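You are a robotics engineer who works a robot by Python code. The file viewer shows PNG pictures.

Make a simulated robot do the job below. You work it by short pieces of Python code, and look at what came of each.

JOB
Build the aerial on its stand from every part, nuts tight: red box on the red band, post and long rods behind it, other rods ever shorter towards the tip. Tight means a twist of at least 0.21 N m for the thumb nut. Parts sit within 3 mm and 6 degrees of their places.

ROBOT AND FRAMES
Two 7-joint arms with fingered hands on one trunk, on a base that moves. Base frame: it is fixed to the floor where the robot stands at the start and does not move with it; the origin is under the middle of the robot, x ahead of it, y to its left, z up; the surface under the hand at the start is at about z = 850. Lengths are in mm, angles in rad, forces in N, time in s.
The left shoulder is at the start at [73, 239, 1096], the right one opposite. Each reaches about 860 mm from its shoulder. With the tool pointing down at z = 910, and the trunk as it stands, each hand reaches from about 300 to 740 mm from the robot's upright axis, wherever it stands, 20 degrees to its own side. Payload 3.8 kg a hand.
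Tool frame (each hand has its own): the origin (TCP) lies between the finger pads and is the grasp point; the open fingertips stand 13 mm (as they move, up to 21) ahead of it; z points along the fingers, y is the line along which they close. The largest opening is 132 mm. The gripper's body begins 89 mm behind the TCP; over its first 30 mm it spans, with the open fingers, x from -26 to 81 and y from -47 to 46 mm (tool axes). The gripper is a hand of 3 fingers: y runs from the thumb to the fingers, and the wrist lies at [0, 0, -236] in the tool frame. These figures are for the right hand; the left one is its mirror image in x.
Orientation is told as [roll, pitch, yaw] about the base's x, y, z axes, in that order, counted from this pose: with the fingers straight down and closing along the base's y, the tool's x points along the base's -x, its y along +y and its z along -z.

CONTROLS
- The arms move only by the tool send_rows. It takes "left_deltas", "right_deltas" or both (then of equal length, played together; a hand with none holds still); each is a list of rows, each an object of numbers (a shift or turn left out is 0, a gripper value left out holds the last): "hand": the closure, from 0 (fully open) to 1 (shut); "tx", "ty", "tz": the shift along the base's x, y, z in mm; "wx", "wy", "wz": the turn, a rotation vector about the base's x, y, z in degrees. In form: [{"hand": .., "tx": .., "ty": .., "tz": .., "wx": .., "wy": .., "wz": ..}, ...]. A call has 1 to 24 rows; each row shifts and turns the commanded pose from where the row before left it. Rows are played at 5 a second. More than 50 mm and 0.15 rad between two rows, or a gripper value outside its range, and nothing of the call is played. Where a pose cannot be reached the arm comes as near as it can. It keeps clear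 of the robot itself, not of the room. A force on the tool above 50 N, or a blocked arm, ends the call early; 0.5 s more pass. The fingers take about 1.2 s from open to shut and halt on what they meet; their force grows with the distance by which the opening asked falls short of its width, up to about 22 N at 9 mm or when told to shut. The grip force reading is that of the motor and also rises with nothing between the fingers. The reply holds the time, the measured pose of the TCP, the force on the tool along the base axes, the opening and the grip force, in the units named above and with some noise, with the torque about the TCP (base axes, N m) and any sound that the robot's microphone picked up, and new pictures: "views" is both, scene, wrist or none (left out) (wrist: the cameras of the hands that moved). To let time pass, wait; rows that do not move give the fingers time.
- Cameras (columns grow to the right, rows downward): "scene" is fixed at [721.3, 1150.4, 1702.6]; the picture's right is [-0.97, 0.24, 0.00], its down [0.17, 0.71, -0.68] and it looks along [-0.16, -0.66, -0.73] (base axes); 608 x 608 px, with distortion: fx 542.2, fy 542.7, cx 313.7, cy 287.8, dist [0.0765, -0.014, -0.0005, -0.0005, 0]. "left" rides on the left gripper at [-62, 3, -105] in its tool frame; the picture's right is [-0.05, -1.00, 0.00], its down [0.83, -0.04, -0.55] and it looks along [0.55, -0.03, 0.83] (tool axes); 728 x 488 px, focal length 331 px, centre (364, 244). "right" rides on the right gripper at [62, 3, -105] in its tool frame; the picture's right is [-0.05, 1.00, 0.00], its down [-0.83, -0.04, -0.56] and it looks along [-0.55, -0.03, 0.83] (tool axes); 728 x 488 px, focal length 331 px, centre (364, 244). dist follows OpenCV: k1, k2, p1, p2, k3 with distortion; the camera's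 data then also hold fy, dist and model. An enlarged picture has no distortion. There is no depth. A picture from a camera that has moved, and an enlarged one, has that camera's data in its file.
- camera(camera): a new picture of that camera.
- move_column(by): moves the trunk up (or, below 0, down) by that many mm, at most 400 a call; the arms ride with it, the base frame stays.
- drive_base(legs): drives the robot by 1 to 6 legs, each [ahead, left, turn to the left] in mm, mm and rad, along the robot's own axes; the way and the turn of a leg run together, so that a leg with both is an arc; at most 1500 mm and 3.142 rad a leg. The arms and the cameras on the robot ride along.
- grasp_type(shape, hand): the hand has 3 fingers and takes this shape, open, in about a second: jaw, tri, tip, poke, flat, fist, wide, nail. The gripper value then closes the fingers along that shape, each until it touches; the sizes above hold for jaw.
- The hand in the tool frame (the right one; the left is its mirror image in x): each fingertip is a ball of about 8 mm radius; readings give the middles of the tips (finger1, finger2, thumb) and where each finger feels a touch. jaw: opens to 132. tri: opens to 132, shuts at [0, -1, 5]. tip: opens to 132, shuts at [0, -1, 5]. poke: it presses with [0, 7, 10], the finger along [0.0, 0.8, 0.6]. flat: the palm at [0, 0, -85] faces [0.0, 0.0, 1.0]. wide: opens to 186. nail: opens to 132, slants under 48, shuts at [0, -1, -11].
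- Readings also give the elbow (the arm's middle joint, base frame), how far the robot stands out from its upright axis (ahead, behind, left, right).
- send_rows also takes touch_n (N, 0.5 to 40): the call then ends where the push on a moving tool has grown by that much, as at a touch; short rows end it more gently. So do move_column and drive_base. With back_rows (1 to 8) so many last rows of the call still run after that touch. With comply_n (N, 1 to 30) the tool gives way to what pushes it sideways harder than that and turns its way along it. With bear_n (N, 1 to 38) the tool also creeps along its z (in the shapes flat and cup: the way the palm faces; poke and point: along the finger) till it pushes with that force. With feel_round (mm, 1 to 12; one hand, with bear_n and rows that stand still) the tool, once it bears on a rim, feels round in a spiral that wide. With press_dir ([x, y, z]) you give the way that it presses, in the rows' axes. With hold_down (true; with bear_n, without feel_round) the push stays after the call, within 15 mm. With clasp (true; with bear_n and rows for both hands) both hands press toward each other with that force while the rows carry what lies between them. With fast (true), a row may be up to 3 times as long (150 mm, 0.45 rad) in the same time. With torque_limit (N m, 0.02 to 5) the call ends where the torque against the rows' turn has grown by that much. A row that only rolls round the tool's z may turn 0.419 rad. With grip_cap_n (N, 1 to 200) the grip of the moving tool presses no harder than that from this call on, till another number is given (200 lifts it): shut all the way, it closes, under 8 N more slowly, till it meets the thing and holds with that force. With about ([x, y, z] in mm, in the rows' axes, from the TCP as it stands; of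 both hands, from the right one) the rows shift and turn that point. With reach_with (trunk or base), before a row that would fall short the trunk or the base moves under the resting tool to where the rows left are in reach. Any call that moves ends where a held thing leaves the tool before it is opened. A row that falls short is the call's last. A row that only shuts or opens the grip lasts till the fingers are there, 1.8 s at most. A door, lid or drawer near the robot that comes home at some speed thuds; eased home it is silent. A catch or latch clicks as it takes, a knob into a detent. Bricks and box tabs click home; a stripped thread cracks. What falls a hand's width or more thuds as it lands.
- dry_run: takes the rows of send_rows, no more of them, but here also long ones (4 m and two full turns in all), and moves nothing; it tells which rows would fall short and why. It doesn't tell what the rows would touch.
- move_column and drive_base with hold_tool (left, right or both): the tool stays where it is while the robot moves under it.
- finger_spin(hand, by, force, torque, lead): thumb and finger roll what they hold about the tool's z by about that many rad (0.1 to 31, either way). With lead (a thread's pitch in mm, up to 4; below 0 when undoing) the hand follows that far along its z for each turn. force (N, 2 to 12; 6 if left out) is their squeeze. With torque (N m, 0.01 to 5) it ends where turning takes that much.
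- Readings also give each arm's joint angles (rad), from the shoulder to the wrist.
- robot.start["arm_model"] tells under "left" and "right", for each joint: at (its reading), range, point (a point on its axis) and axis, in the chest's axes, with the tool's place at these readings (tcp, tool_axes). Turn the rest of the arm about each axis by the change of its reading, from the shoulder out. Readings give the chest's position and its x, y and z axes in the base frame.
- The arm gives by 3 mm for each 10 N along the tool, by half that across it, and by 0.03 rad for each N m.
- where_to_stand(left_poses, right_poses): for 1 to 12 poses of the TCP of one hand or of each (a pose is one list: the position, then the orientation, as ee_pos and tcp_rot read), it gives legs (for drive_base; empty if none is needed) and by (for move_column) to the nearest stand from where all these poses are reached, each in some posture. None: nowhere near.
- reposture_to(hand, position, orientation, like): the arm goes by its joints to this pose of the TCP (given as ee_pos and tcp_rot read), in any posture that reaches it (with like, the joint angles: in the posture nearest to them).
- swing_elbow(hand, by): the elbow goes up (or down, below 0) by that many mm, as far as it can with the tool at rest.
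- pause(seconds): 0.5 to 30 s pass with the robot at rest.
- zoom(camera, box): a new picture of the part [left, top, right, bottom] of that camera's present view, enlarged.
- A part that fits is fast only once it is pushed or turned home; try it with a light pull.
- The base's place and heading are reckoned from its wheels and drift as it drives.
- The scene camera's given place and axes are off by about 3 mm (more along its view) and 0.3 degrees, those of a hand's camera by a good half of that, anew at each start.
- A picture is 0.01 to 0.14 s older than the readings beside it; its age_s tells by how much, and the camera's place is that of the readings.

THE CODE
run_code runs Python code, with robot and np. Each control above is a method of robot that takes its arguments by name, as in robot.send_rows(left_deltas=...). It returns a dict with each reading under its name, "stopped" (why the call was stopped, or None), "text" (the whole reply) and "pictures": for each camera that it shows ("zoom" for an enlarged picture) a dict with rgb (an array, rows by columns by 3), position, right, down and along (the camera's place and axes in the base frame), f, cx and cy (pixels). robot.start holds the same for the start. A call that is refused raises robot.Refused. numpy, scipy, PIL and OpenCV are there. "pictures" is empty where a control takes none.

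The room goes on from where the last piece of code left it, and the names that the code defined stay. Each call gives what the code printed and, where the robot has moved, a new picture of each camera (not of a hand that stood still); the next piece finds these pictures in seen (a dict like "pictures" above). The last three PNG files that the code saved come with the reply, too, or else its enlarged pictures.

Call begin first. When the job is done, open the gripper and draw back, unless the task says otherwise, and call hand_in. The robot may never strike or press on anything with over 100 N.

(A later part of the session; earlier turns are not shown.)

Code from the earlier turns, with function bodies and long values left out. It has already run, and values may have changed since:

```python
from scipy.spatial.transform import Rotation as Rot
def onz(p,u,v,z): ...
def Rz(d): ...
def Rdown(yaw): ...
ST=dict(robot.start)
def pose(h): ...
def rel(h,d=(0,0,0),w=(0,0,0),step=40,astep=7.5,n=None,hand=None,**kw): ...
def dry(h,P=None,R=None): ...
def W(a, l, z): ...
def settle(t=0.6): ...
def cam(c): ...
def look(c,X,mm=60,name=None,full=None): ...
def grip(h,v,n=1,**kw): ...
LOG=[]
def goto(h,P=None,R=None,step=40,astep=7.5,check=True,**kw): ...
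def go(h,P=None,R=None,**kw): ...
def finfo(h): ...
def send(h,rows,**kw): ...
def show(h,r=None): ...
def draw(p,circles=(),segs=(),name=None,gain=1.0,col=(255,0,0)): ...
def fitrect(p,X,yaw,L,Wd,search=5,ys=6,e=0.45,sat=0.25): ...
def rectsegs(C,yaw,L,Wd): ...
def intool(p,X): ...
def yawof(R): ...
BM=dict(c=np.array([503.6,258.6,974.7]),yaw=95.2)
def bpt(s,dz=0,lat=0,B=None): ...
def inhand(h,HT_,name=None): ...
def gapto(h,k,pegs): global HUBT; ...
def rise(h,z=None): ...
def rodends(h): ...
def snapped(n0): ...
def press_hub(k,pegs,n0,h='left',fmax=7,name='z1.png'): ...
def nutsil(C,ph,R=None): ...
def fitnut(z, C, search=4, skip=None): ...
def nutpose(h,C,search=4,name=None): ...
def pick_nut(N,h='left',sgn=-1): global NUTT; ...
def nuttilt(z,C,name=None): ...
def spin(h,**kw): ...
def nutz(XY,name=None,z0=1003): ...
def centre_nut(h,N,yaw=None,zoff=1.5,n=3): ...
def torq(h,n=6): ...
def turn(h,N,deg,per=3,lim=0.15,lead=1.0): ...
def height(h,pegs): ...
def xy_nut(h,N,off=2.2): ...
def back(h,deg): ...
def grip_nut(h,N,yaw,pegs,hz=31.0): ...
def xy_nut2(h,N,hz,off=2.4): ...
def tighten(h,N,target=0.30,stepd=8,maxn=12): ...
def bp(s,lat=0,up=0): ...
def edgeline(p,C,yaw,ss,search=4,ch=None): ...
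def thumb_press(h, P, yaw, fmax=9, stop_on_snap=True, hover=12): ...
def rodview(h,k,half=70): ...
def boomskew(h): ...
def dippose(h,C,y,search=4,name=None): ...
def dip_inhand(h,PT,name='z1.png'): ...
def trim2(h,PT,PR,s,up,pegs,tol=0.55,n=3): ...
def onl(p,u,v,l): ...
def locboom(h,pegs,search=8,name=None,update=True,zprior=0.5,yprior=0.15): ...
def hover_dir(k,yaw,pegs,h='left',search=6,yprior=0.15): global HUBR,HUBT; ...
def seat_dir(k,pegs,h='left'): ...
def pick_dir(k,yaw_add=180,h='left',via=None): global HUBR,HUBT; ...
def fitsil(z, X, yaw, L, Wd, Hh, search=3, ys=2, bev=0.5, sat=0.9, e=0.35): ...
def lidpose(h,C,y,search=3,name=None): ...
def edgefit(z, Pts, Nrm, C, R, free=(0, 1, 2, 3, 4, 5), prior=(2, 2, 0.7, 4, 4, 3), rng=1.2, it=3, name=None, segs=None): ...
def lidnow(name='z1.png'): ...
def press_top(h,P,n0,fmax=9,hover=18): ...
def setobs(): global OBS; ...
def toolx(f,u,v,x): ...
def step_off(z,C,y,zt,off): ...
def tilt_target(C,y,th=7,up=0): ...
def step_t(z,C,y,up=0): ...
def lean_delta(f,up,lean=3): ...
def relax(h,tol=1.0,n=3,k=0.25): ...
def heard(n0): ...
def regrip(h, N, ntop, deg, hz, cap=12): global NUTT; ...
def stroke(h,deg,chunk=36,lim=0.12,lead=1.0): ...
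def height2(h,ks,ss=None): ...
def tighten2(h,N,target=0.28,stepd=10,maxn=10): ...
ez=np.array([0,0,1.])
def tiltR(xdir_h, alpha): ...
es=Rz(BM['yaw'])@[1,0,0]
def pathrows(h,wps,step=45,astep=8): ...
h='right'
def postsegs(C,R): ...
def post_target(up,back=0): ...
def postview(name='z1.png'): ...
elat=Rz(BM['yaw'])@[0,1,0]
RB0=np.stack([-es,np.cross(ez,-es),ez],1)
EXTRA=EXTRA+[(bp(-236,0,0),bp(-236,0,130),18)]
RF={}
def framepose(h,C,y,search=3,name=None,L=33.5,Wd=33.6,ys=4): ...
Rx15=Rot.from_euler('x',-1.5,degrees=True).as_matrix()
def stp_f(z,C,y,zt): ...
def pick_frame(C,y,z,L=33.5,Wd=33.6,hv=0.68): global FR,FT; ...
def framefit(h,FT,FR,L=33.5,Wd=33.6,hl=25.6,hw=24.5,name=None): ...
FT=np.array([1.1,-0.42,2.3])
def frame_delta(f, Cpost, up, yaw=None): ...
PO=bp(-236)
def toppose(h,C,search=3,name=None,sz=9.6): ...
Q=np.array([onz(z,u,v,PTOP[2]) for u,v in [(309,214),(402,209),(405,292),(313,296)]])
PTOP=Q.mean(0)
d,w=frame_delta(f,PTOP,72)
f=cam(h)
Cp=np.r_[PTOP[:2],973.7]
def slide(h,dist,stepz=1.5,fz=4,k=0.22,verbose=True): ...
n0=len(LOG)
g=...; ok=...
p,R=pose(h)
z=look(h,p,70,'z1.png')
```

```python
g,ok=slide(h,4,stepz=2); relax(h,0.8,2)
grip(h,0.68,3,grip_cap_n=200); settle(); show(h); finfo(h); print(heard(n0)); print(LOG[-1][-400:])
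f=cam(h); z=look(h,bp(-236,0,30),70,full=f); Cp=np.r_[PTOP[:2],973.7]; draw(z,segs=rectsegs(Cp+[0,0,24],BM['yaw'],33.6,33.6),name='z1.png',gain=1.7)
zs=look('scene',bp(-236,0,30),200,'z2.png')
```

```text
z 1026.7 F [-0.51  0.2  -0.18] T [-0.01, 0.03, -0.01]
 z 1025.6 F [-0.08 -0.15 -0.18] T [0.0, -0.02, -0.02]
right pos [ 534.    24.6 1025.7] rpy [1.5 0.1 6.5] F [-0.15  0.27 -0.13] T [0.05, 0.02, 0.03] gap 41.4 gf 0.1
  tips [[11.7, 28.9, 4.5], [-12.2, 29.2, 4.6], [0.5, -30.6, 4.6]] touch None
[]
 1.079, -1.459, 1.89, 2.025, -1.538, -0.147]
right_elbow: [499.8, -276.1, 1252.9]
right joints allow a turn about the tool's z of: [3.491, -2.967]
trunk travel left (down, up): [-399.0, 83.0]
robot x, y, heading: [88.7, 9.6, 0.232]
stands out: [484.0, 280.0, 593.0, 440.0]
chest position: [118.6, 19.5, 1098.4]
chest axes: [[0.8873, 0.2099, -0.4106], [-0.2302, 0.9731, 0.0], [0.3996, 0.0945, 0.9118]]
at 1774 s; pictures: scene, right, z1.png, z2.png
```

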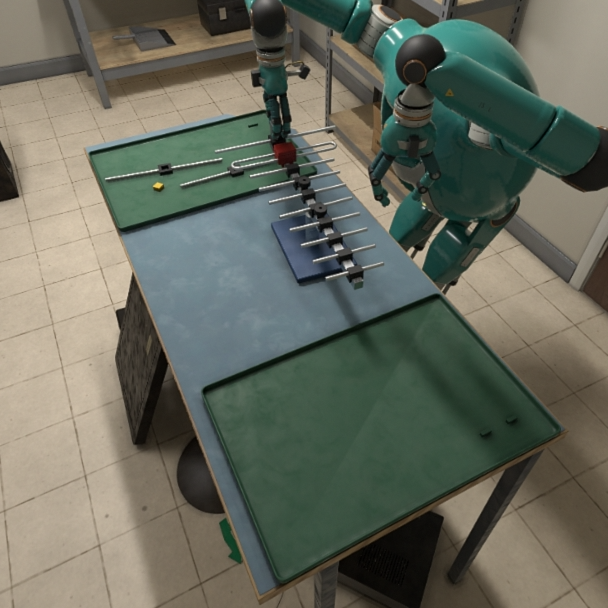

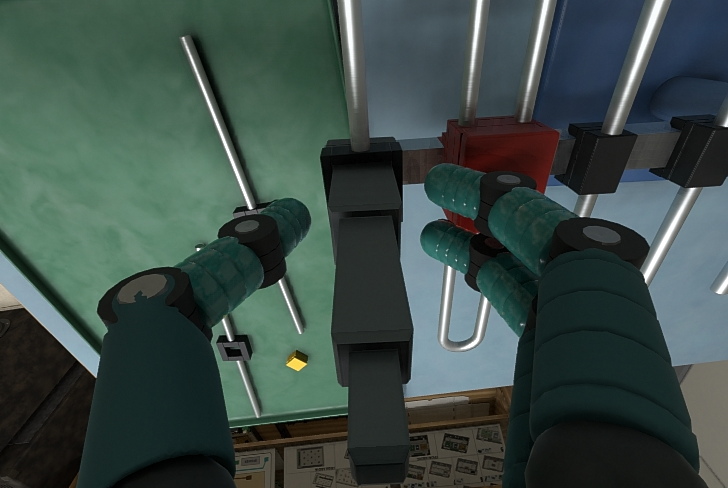

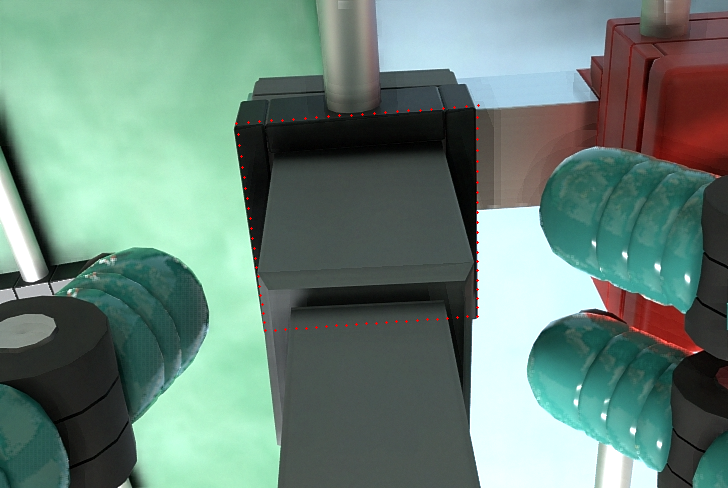

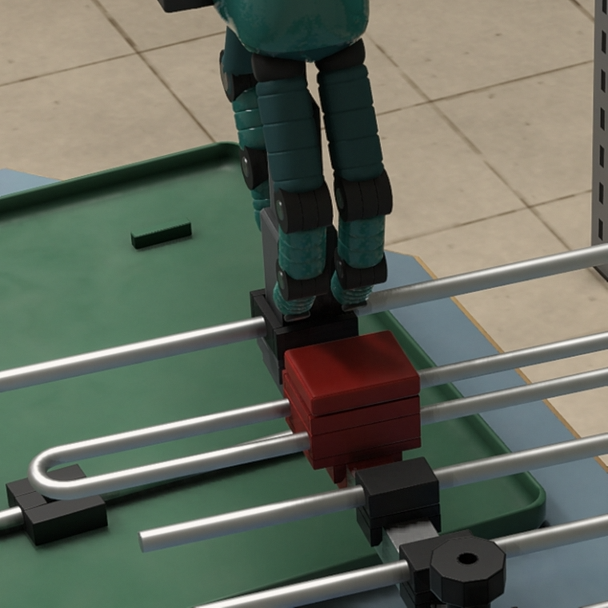

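```python
relax(h,0.8,1); r=rel(h,(0,0,125),step=6,touch_n=3); settle(); show(h)
PP=np.r_[PTOP[:2],973.7]; print(Rz(BM['yaw']).T@(PP-bp(-236)))
EXTRA=EXTRA+[(bp(-236,-150,18),bp(-236,150,18),5)]; setobs()
Rc=tiltR(-es,-17); grip(h,1.0,2); settle(); finfo(h); tips=np.array(ST[h+'_fingertips']); t2=tips[1]
def pressC(back,up): return PP+es*(-21.2-back)+ez*(24+7.6+up)-Rc@t2
go(h,np.r_[pressC(50,0)[:2],1150],Rc,step=25,astep=6); go(h,pressC(50,14),step=15); settle(); show(h); print(ST[h+'_joint angles'])
r=goto(h,pressC(4,10),step=4,touch_n=2.5); settle(); show(h)
f=cam(h); z=look(h,PP+[0,0,24]-16*es,60,full=f); draw(z,segs=rectsegs(PP+[0,0,24],BM['yaw'],33.6,33.6)+rectsegs(PP+[0,0,12],BM['yaw'],33.6,33.6),name='z1.png',gain=1.7)
zs=look('scene',bp(-250,0,35),200,'z2.png')
```

```text
right pos [ 533.1   24.2 1151.8] rpy [1.5 0.1 6.6] F [-0.03  0.08 -0.21] T [0.01, 0.0, 0.04] gap 41.4 gf 0.0
[0.2  0.15 0.  ]
  tips [[12.2, 2.0, 3.8], [-11.5, 2.9, 4.0], [-0.2, -0.7, 1.8]] touch None
right pos [ 546.9  -59.5 1018.2] rpy [  0.2 -17.3  97. ] F [-0.01 -0.31  0.14] T [-0.03, -0.03, -0.02] gap 0.0 gf 21.7
[1.937, 1.473, -1.08, 2.056, 2.032, -1.459, -1.946]
right pos [ 540.3  -12.6 1016.8] rpy [  0.2 -17.3  97. ] F [-0.35  0.04  0.37] T [0.02, -0.01, -0.01] gap 0.0 gf 21.7
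at 1796 s; pictures: scene, right, z1.png, z2.png
```

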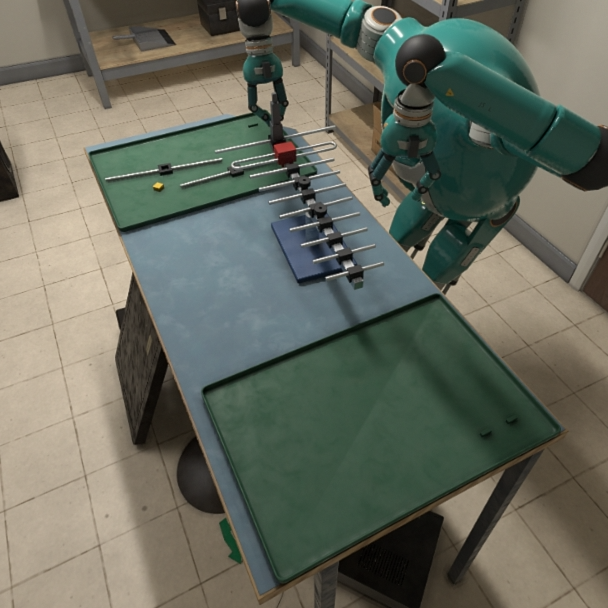

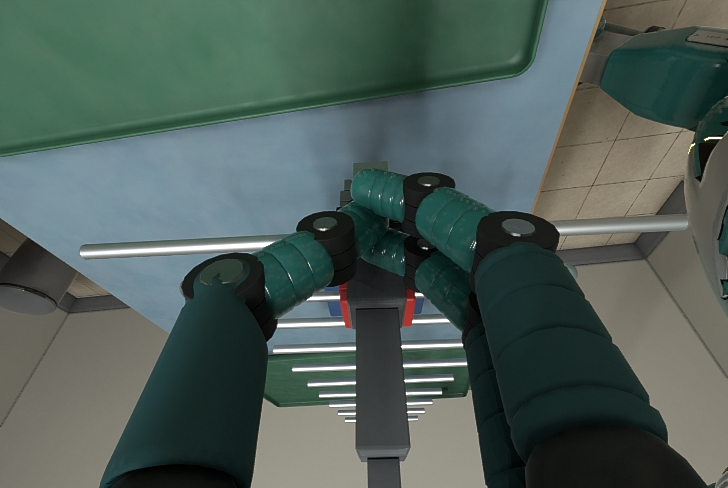

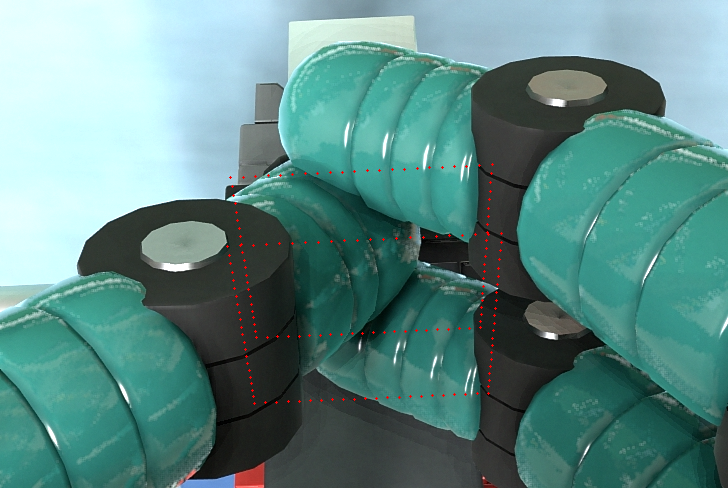

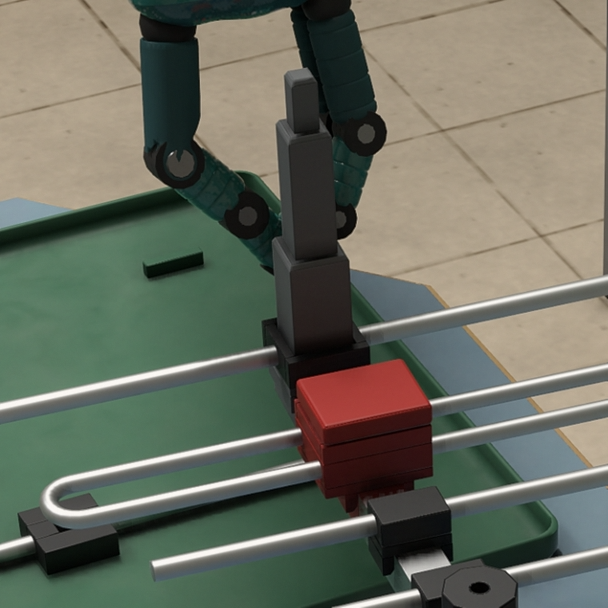

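```python
n0=len(LOG)
for i in range(6):
    d=es*(2.0 if i==0 else 0.8); r=send(h,[dict(tx=float(d[0]),ty=float(d[1])),{},{},{},{}]); F=np.array(r[h+'_mean force']); print(i,F,r[h+'_touch'] if h+'_touch' in r else None)
    if F@es<-0.6: rel(h,-0.5*es,n=1); break
def press_down(h,dist,n0,fmax=8):
    r=rel(h,(0,0,-dist),step=1,touch_n=3); show(h); finfo(h)
    for i in range(10):
        if snapped(n0): break
        r=send(h,[dict(tz=-0.5),dict(tz=-0.5),{},{},{}]); show(h)
        if r[h+'_mean force'][2]>fmax: break
    finfo(h); print(heard(n0))
press_down(h,13,n0); p,R=pose(h); print('tip2 in boom frame',Rz(BM['yaw']).T@(p+R@np.array(ST[h+'_fingertips'][1])-PP))
rel(h,(0,0,8),step=2); settle()
```

```text
0 [0.03 0.1  0.09] None
1 [-0.15  0.13  0.1 ] None
2 [-0.16  0.17 -0.04] None
3 [-0.41  0.01  0.02] None
4 [-0.07  0.04  0.27] None
5 [-0.03  0.18  0.  ] None
STOPPED: stopped in row 13 (right hand): the force on the tool changed by as much as was asked; the commanded pose now 
right pos [ 539.6   -6.  1006.5] rpy [  0.1 -17.3  97. ] F [-0.1  0.5  0.1] T [0.03, 0.0, -0.01] gap 0.0 gf 21.7
  tips [[12.2, 2.0, 3.8], [-11.5, 2.9, 4.0], [-0.2, -0.7, 1.8]] touch None
right pos [ 539.5   -6.  1006.3] rpy [  0.1 -17.3  97. ] F [-0.01 -0.2   1.76] T [0.06, -0.01, -0.01] gap 0.0 gf 22.0
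right pos [ 539.    -6.6 1007.1] rpy [  0.1 -17.3  97. ] F [ 0.14 -0.11  3.87] T [0.09, 0.01, -0.01] gap 0.0 gf 21.5
right pos [ 538.7   -6.4 1006.7] rpy [  0.1 -17.3  97. ] F [-1.19 -2.33  6.03] T [0.08, 0.03, 0.05] gap 0.0 gf 22.0
right pos [ 538.8   -6.4 1006.8] rpy [  0.1 -17.3  97. ] F [-1.39 -2.02  5.89] T [0.09, 0.02, 0.02] gap 0.0 gf 21.9
right pos [ 538.1   -6.7 1004.4] rpy [  0.  -17.5  96.9] F [-0.87 -1.12  8.17] T [0.11, 0.0, 0.04] gap 0.0 gf 21.8
  tips [[12.0, 1.8, 4.0], [-12.5, 2.8, 3.3], [0.1, -0.4, 2.7]] touch None
[]
tip2 in boom frame [-18.17   1.62  31.31]
at 1817 s; pictures: scene, right
```

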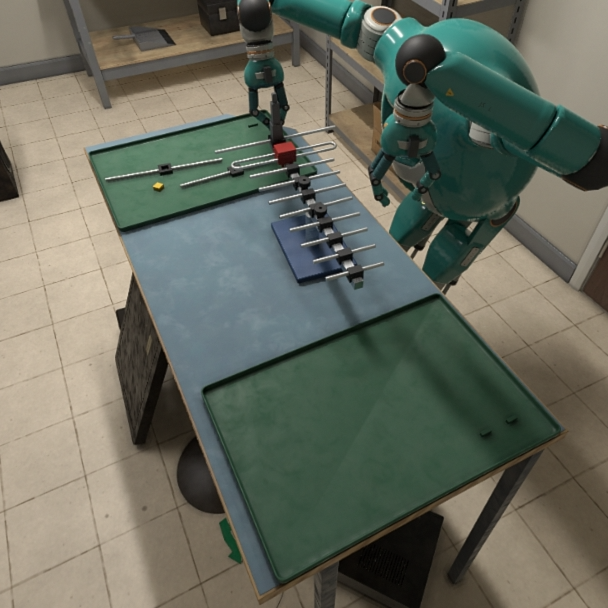

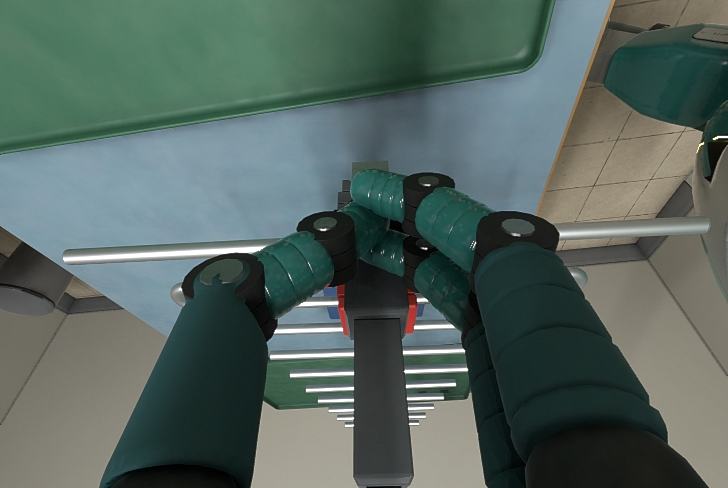

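```python
rel(h,-60*es+[0,0,5],step=10); settle()
grip(h,0.62); f=cam(h); z=look(h,PP+[0,0,20],60,full=f); draw(z,segs=rectsegs(PP+[0,0,24],BM['yaw'],33.6,33.6)+rectsegs(PP+[0,0,12],BM['yaw'],33.6,33.6),name='z1.png',gain=1.7)
go(h,W(600,-300,1040),Rdown(50),step=25,astep=6); go(h,W(680,-300,990),Rdown(5),step=25); settle()
C,y=RF[2]; print(dry(h,np.r_[C[:2]+[4,2],868],Rdown(y))[:400]); print(dry(h,np.r_[826,-35,868],Rdown(0))[:400])
```

```text
every row is in reach
right fingertips at the last pose, as now bent (base frame): [[798.0, -82.0, 862.0], [822.0, -81.0, 862.0], [816.0, -147.0, 863.0]]
right hand would fall short: row 8 (row 8: the arm is stretched; short by 8.0 mm and 0.0 rad; the last pose is in reach with the trunk moved by -50.0 mm; with reach_with the robot looks for a place from which the rows are in reach)
right fingertips at the last pose, as now bent (base frame): [[814.0, -3.0, 862.0], [838.0, -4.0, 862.0], [826.0, -70.0, 863.0]]
at 1828 s; pictures: scene, right, z1.png
```

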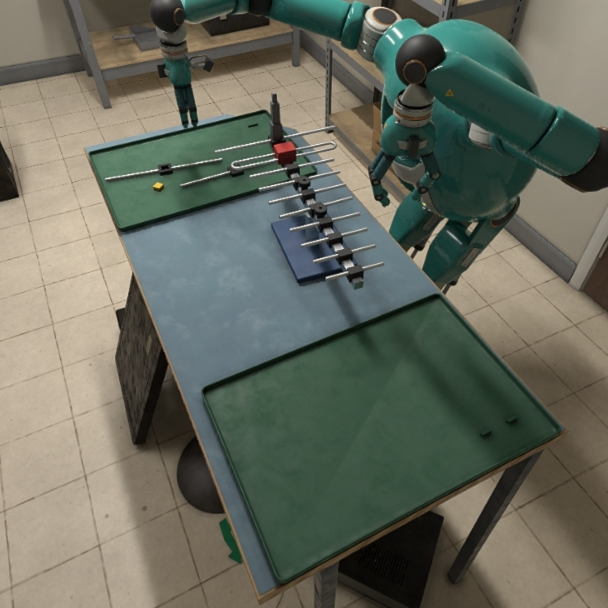

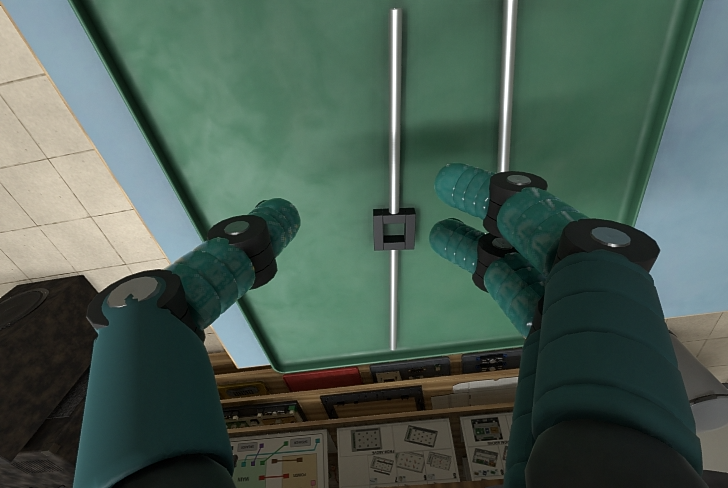

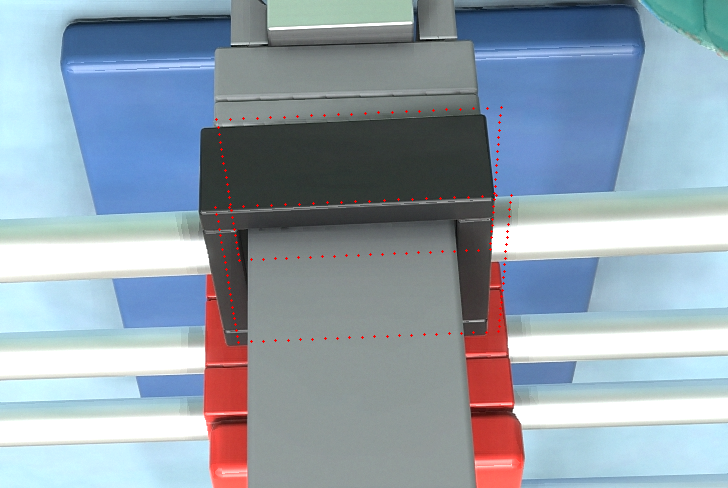

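```python
f=cam(h); C=onz(f,395,232,866); a=onz(f,396,10,860); b=onz(f,393,349,860); y=np.degrees(np.arctan2(*(b-a)[1::-1])); print(C,y)
goto(h,np.r_[C[:2],912],Rdown(y),step=20); settle(); print(ST[h+'_joint angles'])
C,y,z,s=framepose(h,C,y,4,'z1.png'); draw(z,name='z2.png',gain=1.5);
```

```text
[ 810.83 -111.42  866.  ] 4.475981115602995
[1.95, 0.874, -1.367, 0.738, 1.679, -1.6, -1.124]
frame [ 811.63 -111.52  866.  ] 4.4 4.5 score 0.77 rod off 1.62 0.06 15 in tool [-0.87  0.84 46.35] dyaw 0.07
at 1830 s; pictures: scene, right, z1.png, z2.png
```

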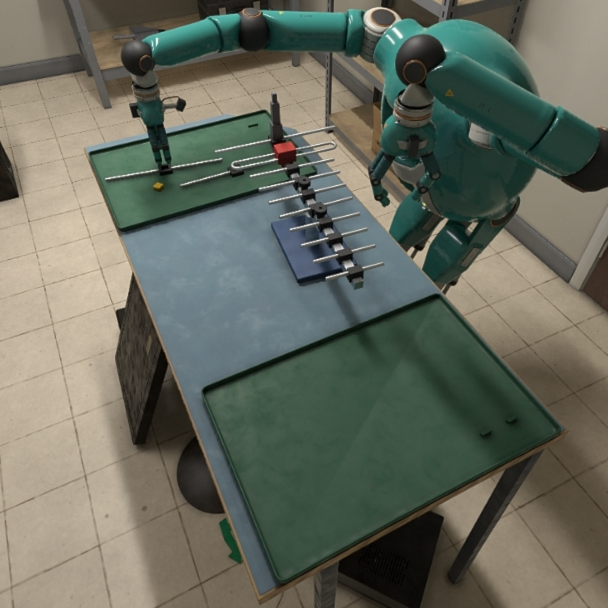

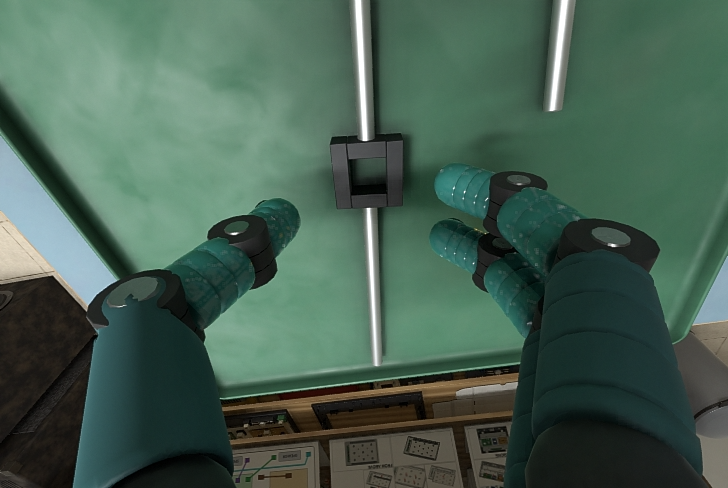

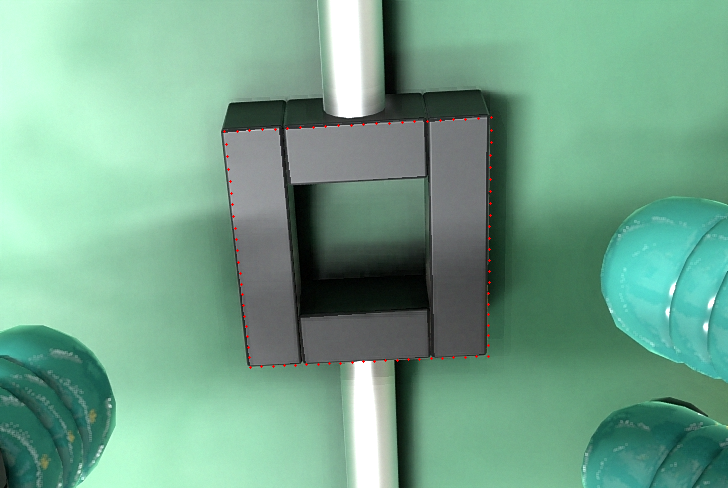

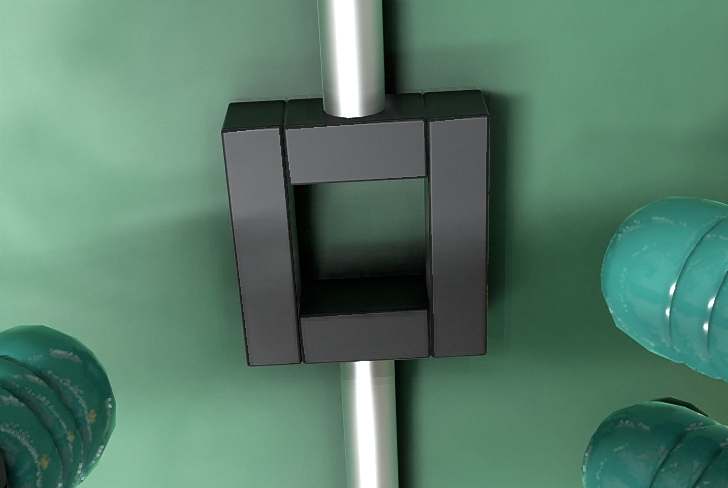

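```python
pick_frame(C,y,z)
FT2,FR2=framefit(h,FT,FR,name='z2.png'); print(FT,FT2)
```

```text
frame [ 811.83 -111.72  866.  ] 5.0 4.47 score 0.81 rod off -0.14 0.03 15 in tool [-0.49  0.19 22.51] dyaw 0.07
frame [ 810.93 -111.52  866.  ] 5.0 4.54 score 0.82 rod off 0.07 0.03 15 in tool [ 1.01 -1.35  5.79] dyaw 0.06
frame [ 810.53 -111.62  866.  ] 5.0 4.6 score 0.81 rod off 0.04 0.03 15 in tool [ 0.9  -0.33  5.33] dyaw 0.09
frame [ 811.43 -112.02  866.  ] 4.8 4.8 score 0.81 rod off -0.0 0.3 15 in tool [-0.51  0.37  5.67] dyaw 0.46
STOPPED: stopped in row 8 (right hand): the force on the tool changed by as much as was asked; the commanded pose now l
right pos [ 811.  -110.5  869.3] rpy [ 1.5 -0.3  5.1] F [ 0.24 -0.2   1.64] T [-0.04, 0.04, 0.02] gap 41.0 gf 0.0
  tips [[12.3, 28.8, 5.8], [-12.3, 28.9, 6.1], [0.1, -29.5, 3.9]] touch [None, None, [2.3, -33.9, 13.6]]
right pos [ 811.  -110.9  869.2] rpy [ 1.4 -0.2  4.8] F [ 0.16 -1.18  1.5 ] T [-0.04, 0.03, 0.0] gap 28.8 gf 14.3
  tips [[11.8, 20.9, 5.0], [-12.3, 21.1, 4.5], [-0.3, -25.0, 3.9]] touch [[10.5, 15.3, 5.1], [-12.0, 15.6, 5.0], [-0.2, -19.8, 4.7]]
frame [ 812.13 -113.12  866.  ] 5.3 5.01 score 0.73 rod off -0.32 0.03 15 in tool [-1.02 -1.92  3.26] dyaw 0.03
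right pos [ 810.1 -110.7  883.9] rpy [ 1.5 -0.2  4.9] F [-0.01 -0.11 -0.5 ] T [-0.01, -0.02, -0.02] gap 28.8 gf 13.8
  tips [[11.8, 20.9, 5.0], [-12.3, 21.1, 4.5], [-0.3, -25.0, 3.9]] touch [[11.6, 15.3, 5.0], [-11.6, 15.0, 5.0], [0.2, -19.6, 4.0]]
frame [ 812.01 -113.08  880.56] 4.3 3.58 score 0.7 rod off 1.37 0.3 15 in tool [-0.98 -2.41  3.24] dyaw -1.38
framefit [ 0.78 -0.3   1.24  0.33  0.47  0.94] 0.044
[-0.98 -2.41  3.24] [-0.21 -2.07  2.01]
at 1845 s; pictures: scene, right, z1.png, z2.png
```

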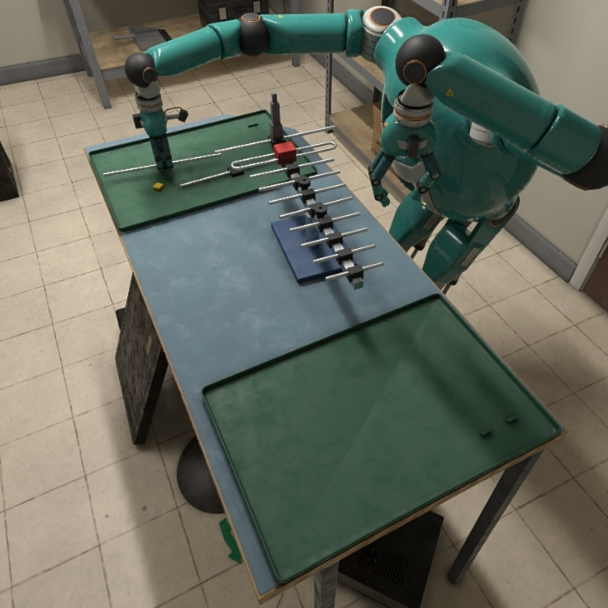

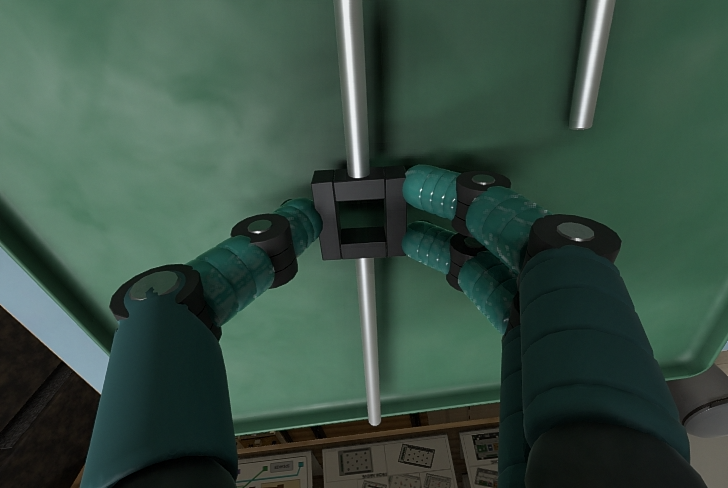

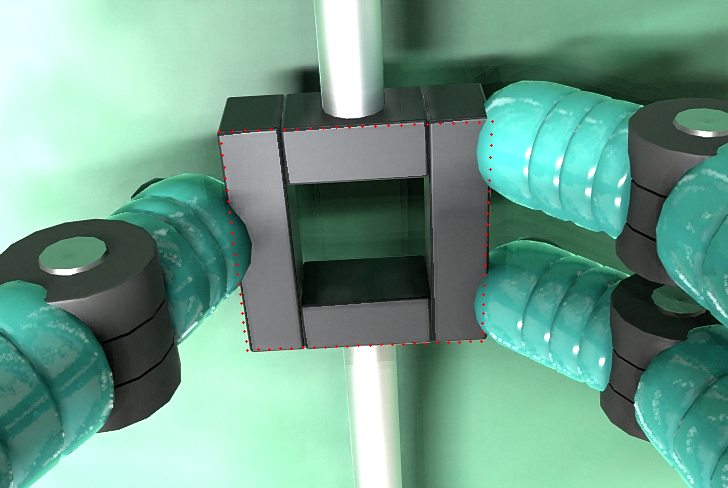

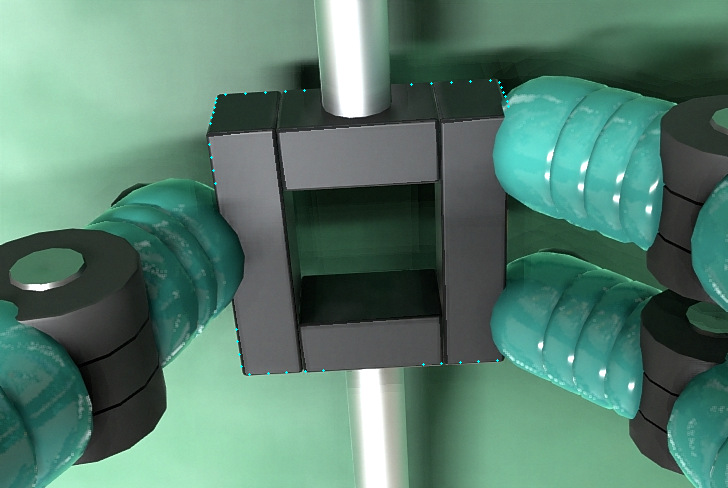

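```python
p,R=pose(h); FR=R.T@Rz(yawof(R)+0.03); FT=np.array([-0.4,-1.95,2.3])
goto(h,W(700,-310,960),step=15); goto(h,W(620,-300,1140),Rdown(7)@Rx15,step=20)
f=cam(h); d,w=frame_delta(f,PP,132+16); p,R=pose(h); goto(h,p+d,Rot.from_rotvec(np.radians(w)).as_matrix()@R,step=15); settle(); show(h); finfo(h)
p,R=cam(h)['tool']; C,y,z,s=framepose(h,p+R@FT,yawof(R),1.5)
B,f=locboom(h,[1,2,3,4,5],search=4,name='z2.png',yprior=1.0,update=False); print(BM, bpt(-236,B=B),PP)
z=look(h,PP+[0,0,110],75,full=f); draw(z,segs=postsegs(PP,RB0),name='z1.png',gain=1.3);
```

```text
right pos [ 532.5   26.  1137.7] rpy [1.7 0.  7.3] F [-0.03 -0.07 -0.53] T [-0.02, 0.0, 0.01] gap 28.7 gf 14.3
  tips [[11.8, 20.9, 5.0], [-12.3, 21.1, 4.5], [-0.3, -25.0, 3.9]] touch [[11.3, 14.6, 4.4], [-11.7, 15.8, 4.7], [0.7, -18.9, 4.3]]
rod line poor 0.37
frame [ 533.6    23.19 1134.38] 7.6 7.59 score 0.72 rod off 2.29 0.37 15 in tool [-0.24 -2.43  2.29] dyaw 0.2
boom [1, 2, 4] [504.27 258.86 973.85  97.19] max res/sigma 0.5
{'c': array([503.48, 257.94, 973.7 ]), 'yaw': np.float64(97.24669407229261)} [533.8   24.71 973.85] [533.07  24.01 973.7 ]
at 1854 s; pictures: scene, right, z2.png, z1.png
```

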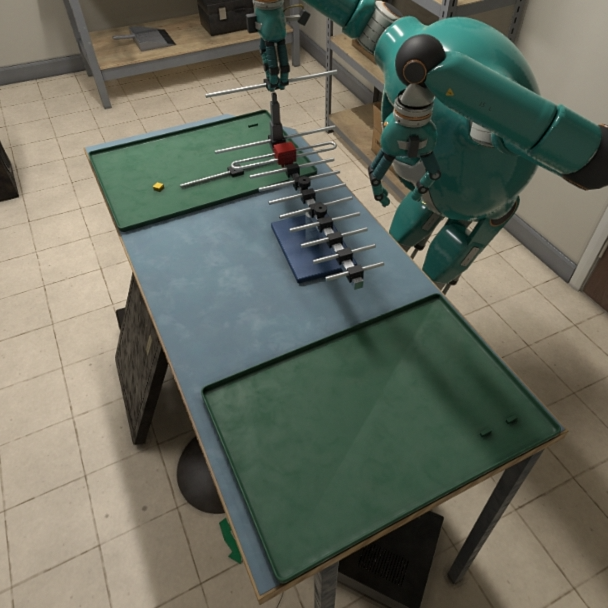

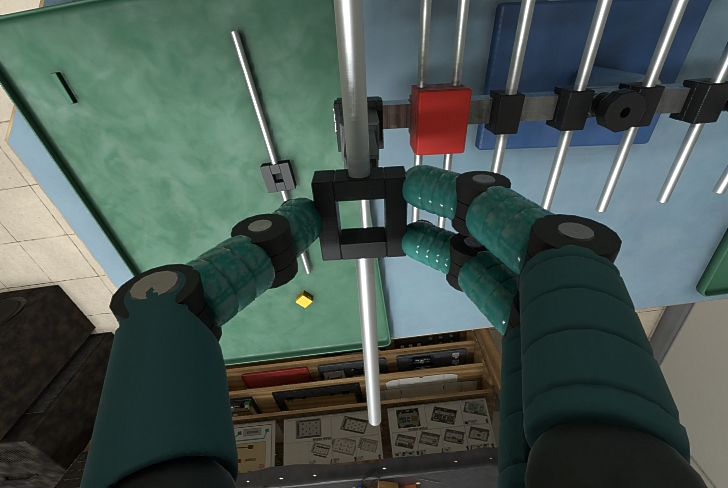

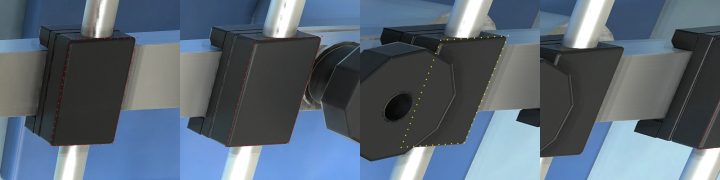

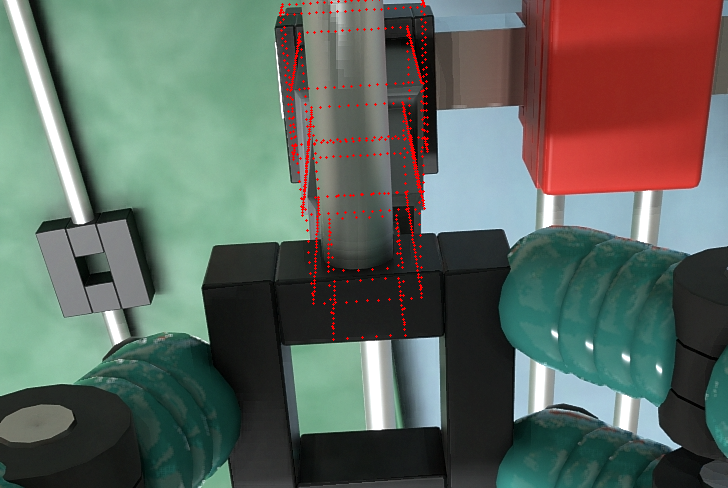

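```python
PTOP=np.r_[533.5,24.5,973.7+132.0]
d,w=frame_delta(f,PTOP,116); print(d,w); rel(h,d*[1,1,0],n=2); r=rel(h,d*[0,0,1],step=3,touch_n=2.5); settle(); show(h)
def toppose(h,C,search=2,name=None):
    f=cam(h); z=look(h,C,45,full=f); C2,y,s=fitrect(z,C,BM['yaw'],7.75,7.65,search=search,ys=0,sat=0.2,e=0.3); p,R=z['tool']
    Rb=R@FR; Cf=p+R@FT; yy=np.degrees(np.arctan2(Rb[1,0],Rb[0,0]))
    if name: draw(z,segs=rectsegs(C2,BM['yaw'],7.7,7.7)+rectsegs(Cf,yy,33.5,33.6)+rectsegs(Cf,yy,HL,HW),name=name,gain=2)
    print('top',C2,round(y,1),s,'in tool',intool(z,C2)); return C2,f,z
HL,HW=18.6,17.5
PT2,f,z=toppose(h,PTOP,2,'z1.png'); draw(z,name='z2.png',gain=2); print(frame_delta(f,PT2,116))
```

```text
[ -0.21   0.81 -32.69] [-0.03 -0.22 -0.17]
right pos [ 532.8   27.1 1105. ] rpy [ 1.5 -0.4  7.3] F [-0.29 -0.19 -0.16] T [-0.01, 0.02, -0.01] gap 28.7 gf 14.2
top [ 534.3   24.2 1105.7] 96.3 0.95 in tool [-1.56 -2.18 -0.89]
(array([ 1.18, -0.17, -0.81]), array([-0.01,  0.28, -0.08]))
at 1858 s; pictures: scene, right, z1.png, z2.png
```

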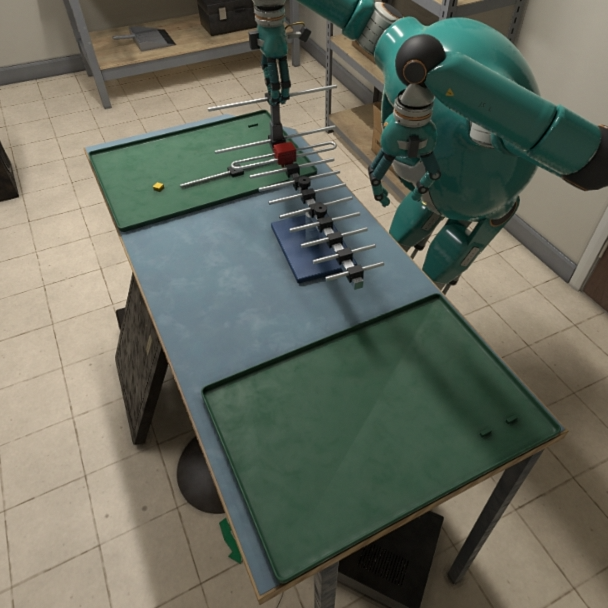

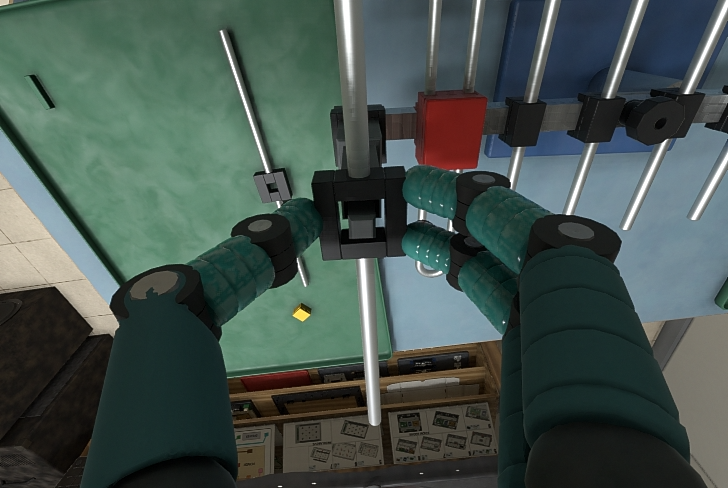

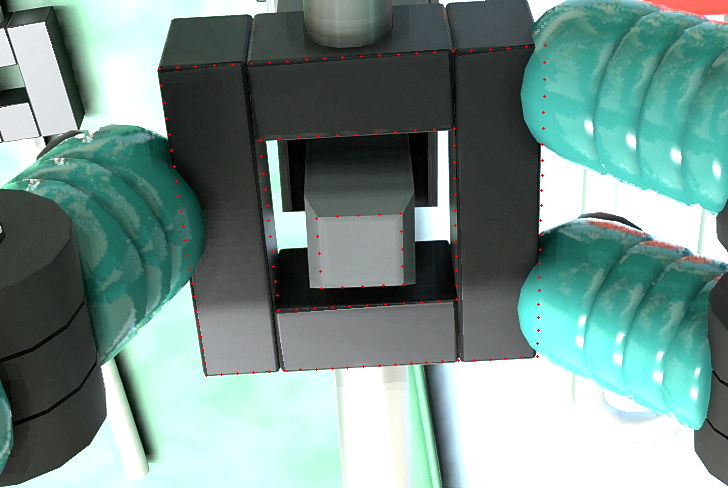

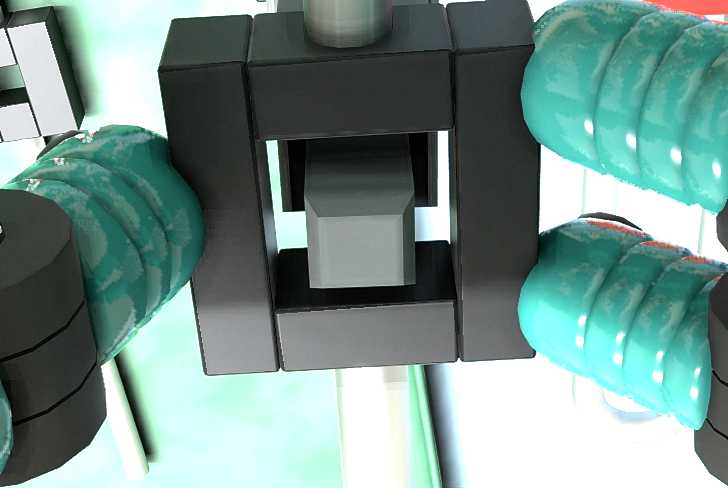

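```python
n0=len(LOG); rel(h,(0.7,-0.1,0),n=1); rel(h,(0,0,-2),n=2)
g,ok=slide(h,9); print(g,ok)
if ok: g,ok=slide(h,39,stepz=4.9); print(g,ok)
if ok: g,ok=slide(h,9,stepz=1.2,fz=4.5); print(g,ok)
p,R=pose(h); print('frame bottom',(p+R@(FT+FR@[0,0,-12]))[2]-973.7); finfo(h); print(heard(n0))
z=look(h,p,70,'z1.png')
```

```text
z 1100.9 F [ 0.19  0.12 -0.27] T [0.01, -0.02, 0.02]
 z 1100.0 F [-0.23  0.02 -0.14] T [0.03, 0.01, -0.01]
 z 1097.3 F [-0.79 -0.09  0.45] T [-0.02, 0.04, 0.01]
  > heard : pop
 z 1096.7 F [-0.17  0.13 -0.25] T [0.01, -0.01, -0.01]
6.0 False
frame bottom 108.65211843378097
  tips [[11.8, 20.9, 5.0], [-12.3, 21.1, 4.5], [-0.3, -25.0, 3.9]] touch [[11.3, 15.2, 5.1], [-12.2, 15.9, 4.7], [0.2, -18.4, 4.1]]
['heard: pop']
at 1863 s; pictures: scene, right, z1.png
```

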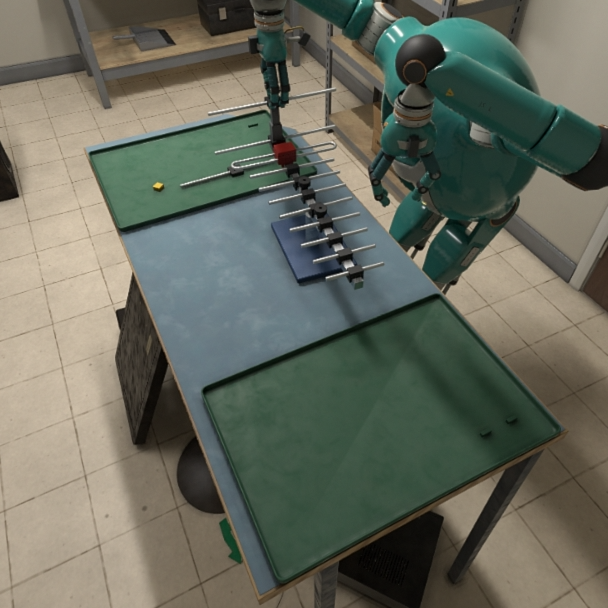

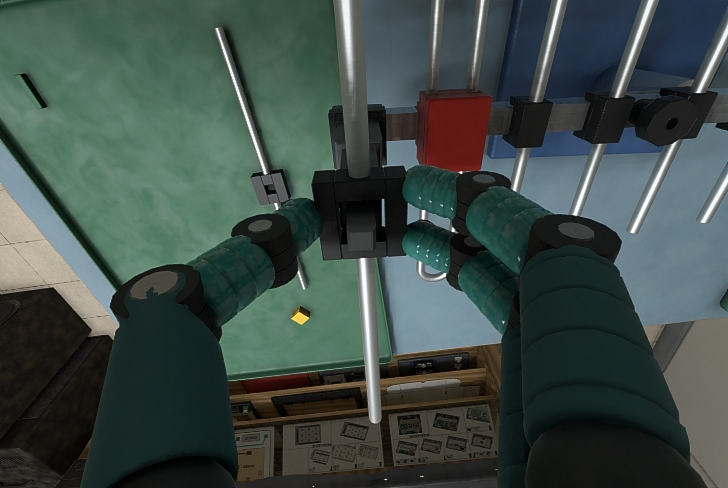

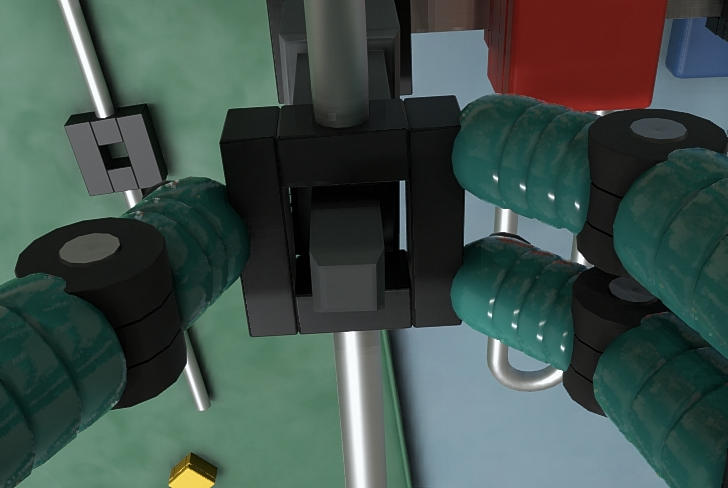

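```python
PT2,f,z=toppose(h,PTOP,3,'z1.png')
B,f=locboom(h,[1,2,3,4],search=3,name='z2.png',yprior=0.2,update=False); print('tip - foot (s,lat)',Rz(BM['yaw']).T@(PT2-bpt(-236,B=B))); print(frame_delta(f,bpt(-236,B=B),108))
zs=look('scene',bp(-236,0,60),200); draw(zs,name='z3.png',gain=1.3);
```

```text
top [ 535.8   24.3 1105.7] 96.6 0.91 in tool [-1.12 -2.23 -9.6 ]
boom [1, 2] [504.27 258.32 973.67  97.23] max res/sigma 0.2
tip - foot (s,lat) [ -0.12  -1.83 132.03]
(array([-1.12, -0.6 , -0.1 ]), array([ 0.09,  0.19, -0.01]))
at 1863 s; pictures: z1.png, z2.png, z3.png
```

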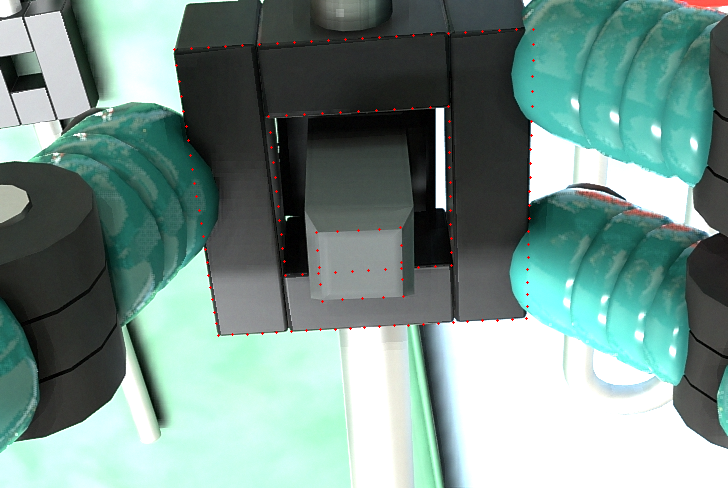

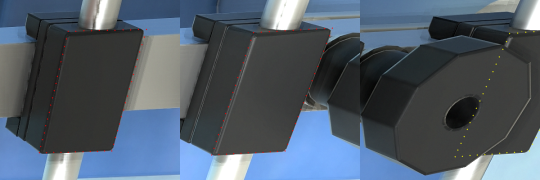

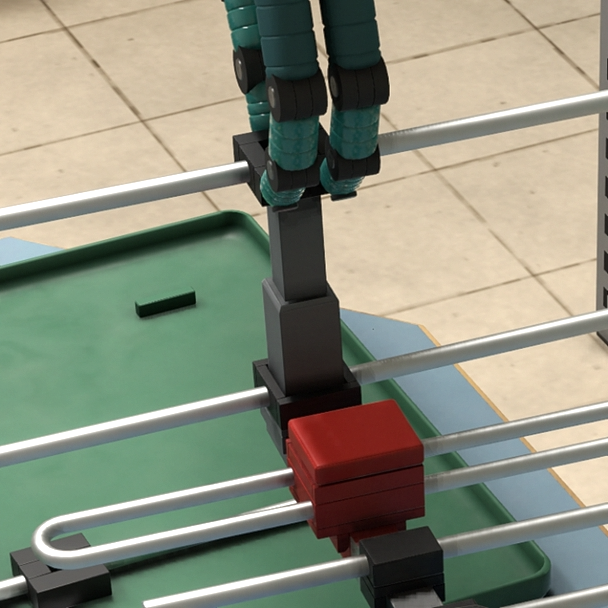

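```python
n0=len(LOG); rel(h,(-1.3,-0.4,0),n=2); settle()
PT2,f,z=toppose(h,PTOP,3); B,f=locboom(h,[1,2,3,4],search=3,yprior=0.2,update=False); print('tip - foot (s,lat)',Rz(BM['yaw']).T@(PT2-bpt(-236,B=B)))
g,ok=slide(h,41,stepz=4.1); print(g,ok)
B,f=locboom(h,[1,2,3,4],search=3,yprior=0.2,update=False); print(frame_delta(f,bpt(-236,B=B),62))
if ok: g,ok=slide(h,9,stepz=1.0,fz=5); print(g,ok)
p,R=pose(h); print('frame bottom',(p+R@(FT+FR@[0,0,-12]))[2]-973.7); finfo(h); print(heard(n0))
z=look(h,p,70,'z1.png')
```

```text
top [ 533.8   25.1 1105.7] 95.7 0.91 in tool [-1.92 -2.11 -9.19]
boom [1, 2] [503.61 259.6  973.69  97.26] max res/sigma 0.1
tip - foot (s,lat) [ -0.44  -0.32 132.01]
 z 1092.3 F [ 0.13  0.03 -0.44] T [-0.01, 0.06, 0.01]
 z 1089.5 F [ 0.01 -0.45 -0.3 ] T [0.01, 0.0, 0.02]
 z 1083.9 F [ 0.09  0.1  -0.27] T [0.0, 0.01, 0.03]
 z 1079.5 F [-0.23  0.06 -0.38] T [0.02, -0.01, 0.02]
 z 1075.7 F [-0.29 -0.07 -0.16] T [0.0, -0.02, 0.01]
 z 1071.3 F [-0.28  0.   -0.07] T [0.02, 0.03, 0.02]
 z 1067.6 F [ 0.2  -0.38 -0.2 ] T [0.01, 0.0, 0.03]
 z 1064.6 F [-0.1   0.05 -0.17] T [0.0, -0.01, 0.02]
 z 1059.9 F [ 0.13  0.04 -0.2 ] T [0.01, -0.01, -0.01]
 z 1056.0 F [ 0.01 -0.02 -0.41] T [-0.02, 0.01, 0.0]
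41.0 True
boom [1, 2] [504.14 258.57 973.67  97.22] max res/sigma 0.3
(array([ 0.76,  0.84, -6.55]), array([ 0.09,  0.19, -0.12]))
 z 1054.1 F [ 0.23  0.05 -0.27] T [0.02, 0.02, 0.0]
 z 1054.4 F [ 0.24  0.08 -0.45] T [0.02, 0.0, -0.02]
 z 1052.0 F [ 0.06 -0.43 -0.31] T [-0.01, 0.03, 0.04]
 z 1051.6 F [ 0.17 -0.2  -0.29] T [0.0, 0.0, -0.03]
 z 1050.9 F [ 0.13  0.17 -0.33] T [0.02, -0.02, 0.01]
 z 1050.6 F [0.38 0.27 0.98] T [0.03, -0.01, 0.02]
 z 1050.4 F [-0.08 -0.01  2.48] T [0.0, -0.03, 0.0]
  > heard : snap
 z 1050.4 F [ 0.44 -0.08  4.92] T [0.0, -0.01, 0.0]
8.0 False
frame bottom 62.35299461803697
  tips [[11.8, 20.9, 5.0], [-12.3, 21.1, 4.5], [-0.3, -25.0, 3.9]] touch [[10.8, 15.0, 5.1], [-12.1, 15.2, 4.8], [-0.5, -19.0, 4.2]]
['heard: snap']
at 1884 s; pictures: scene, right, z1.png
```

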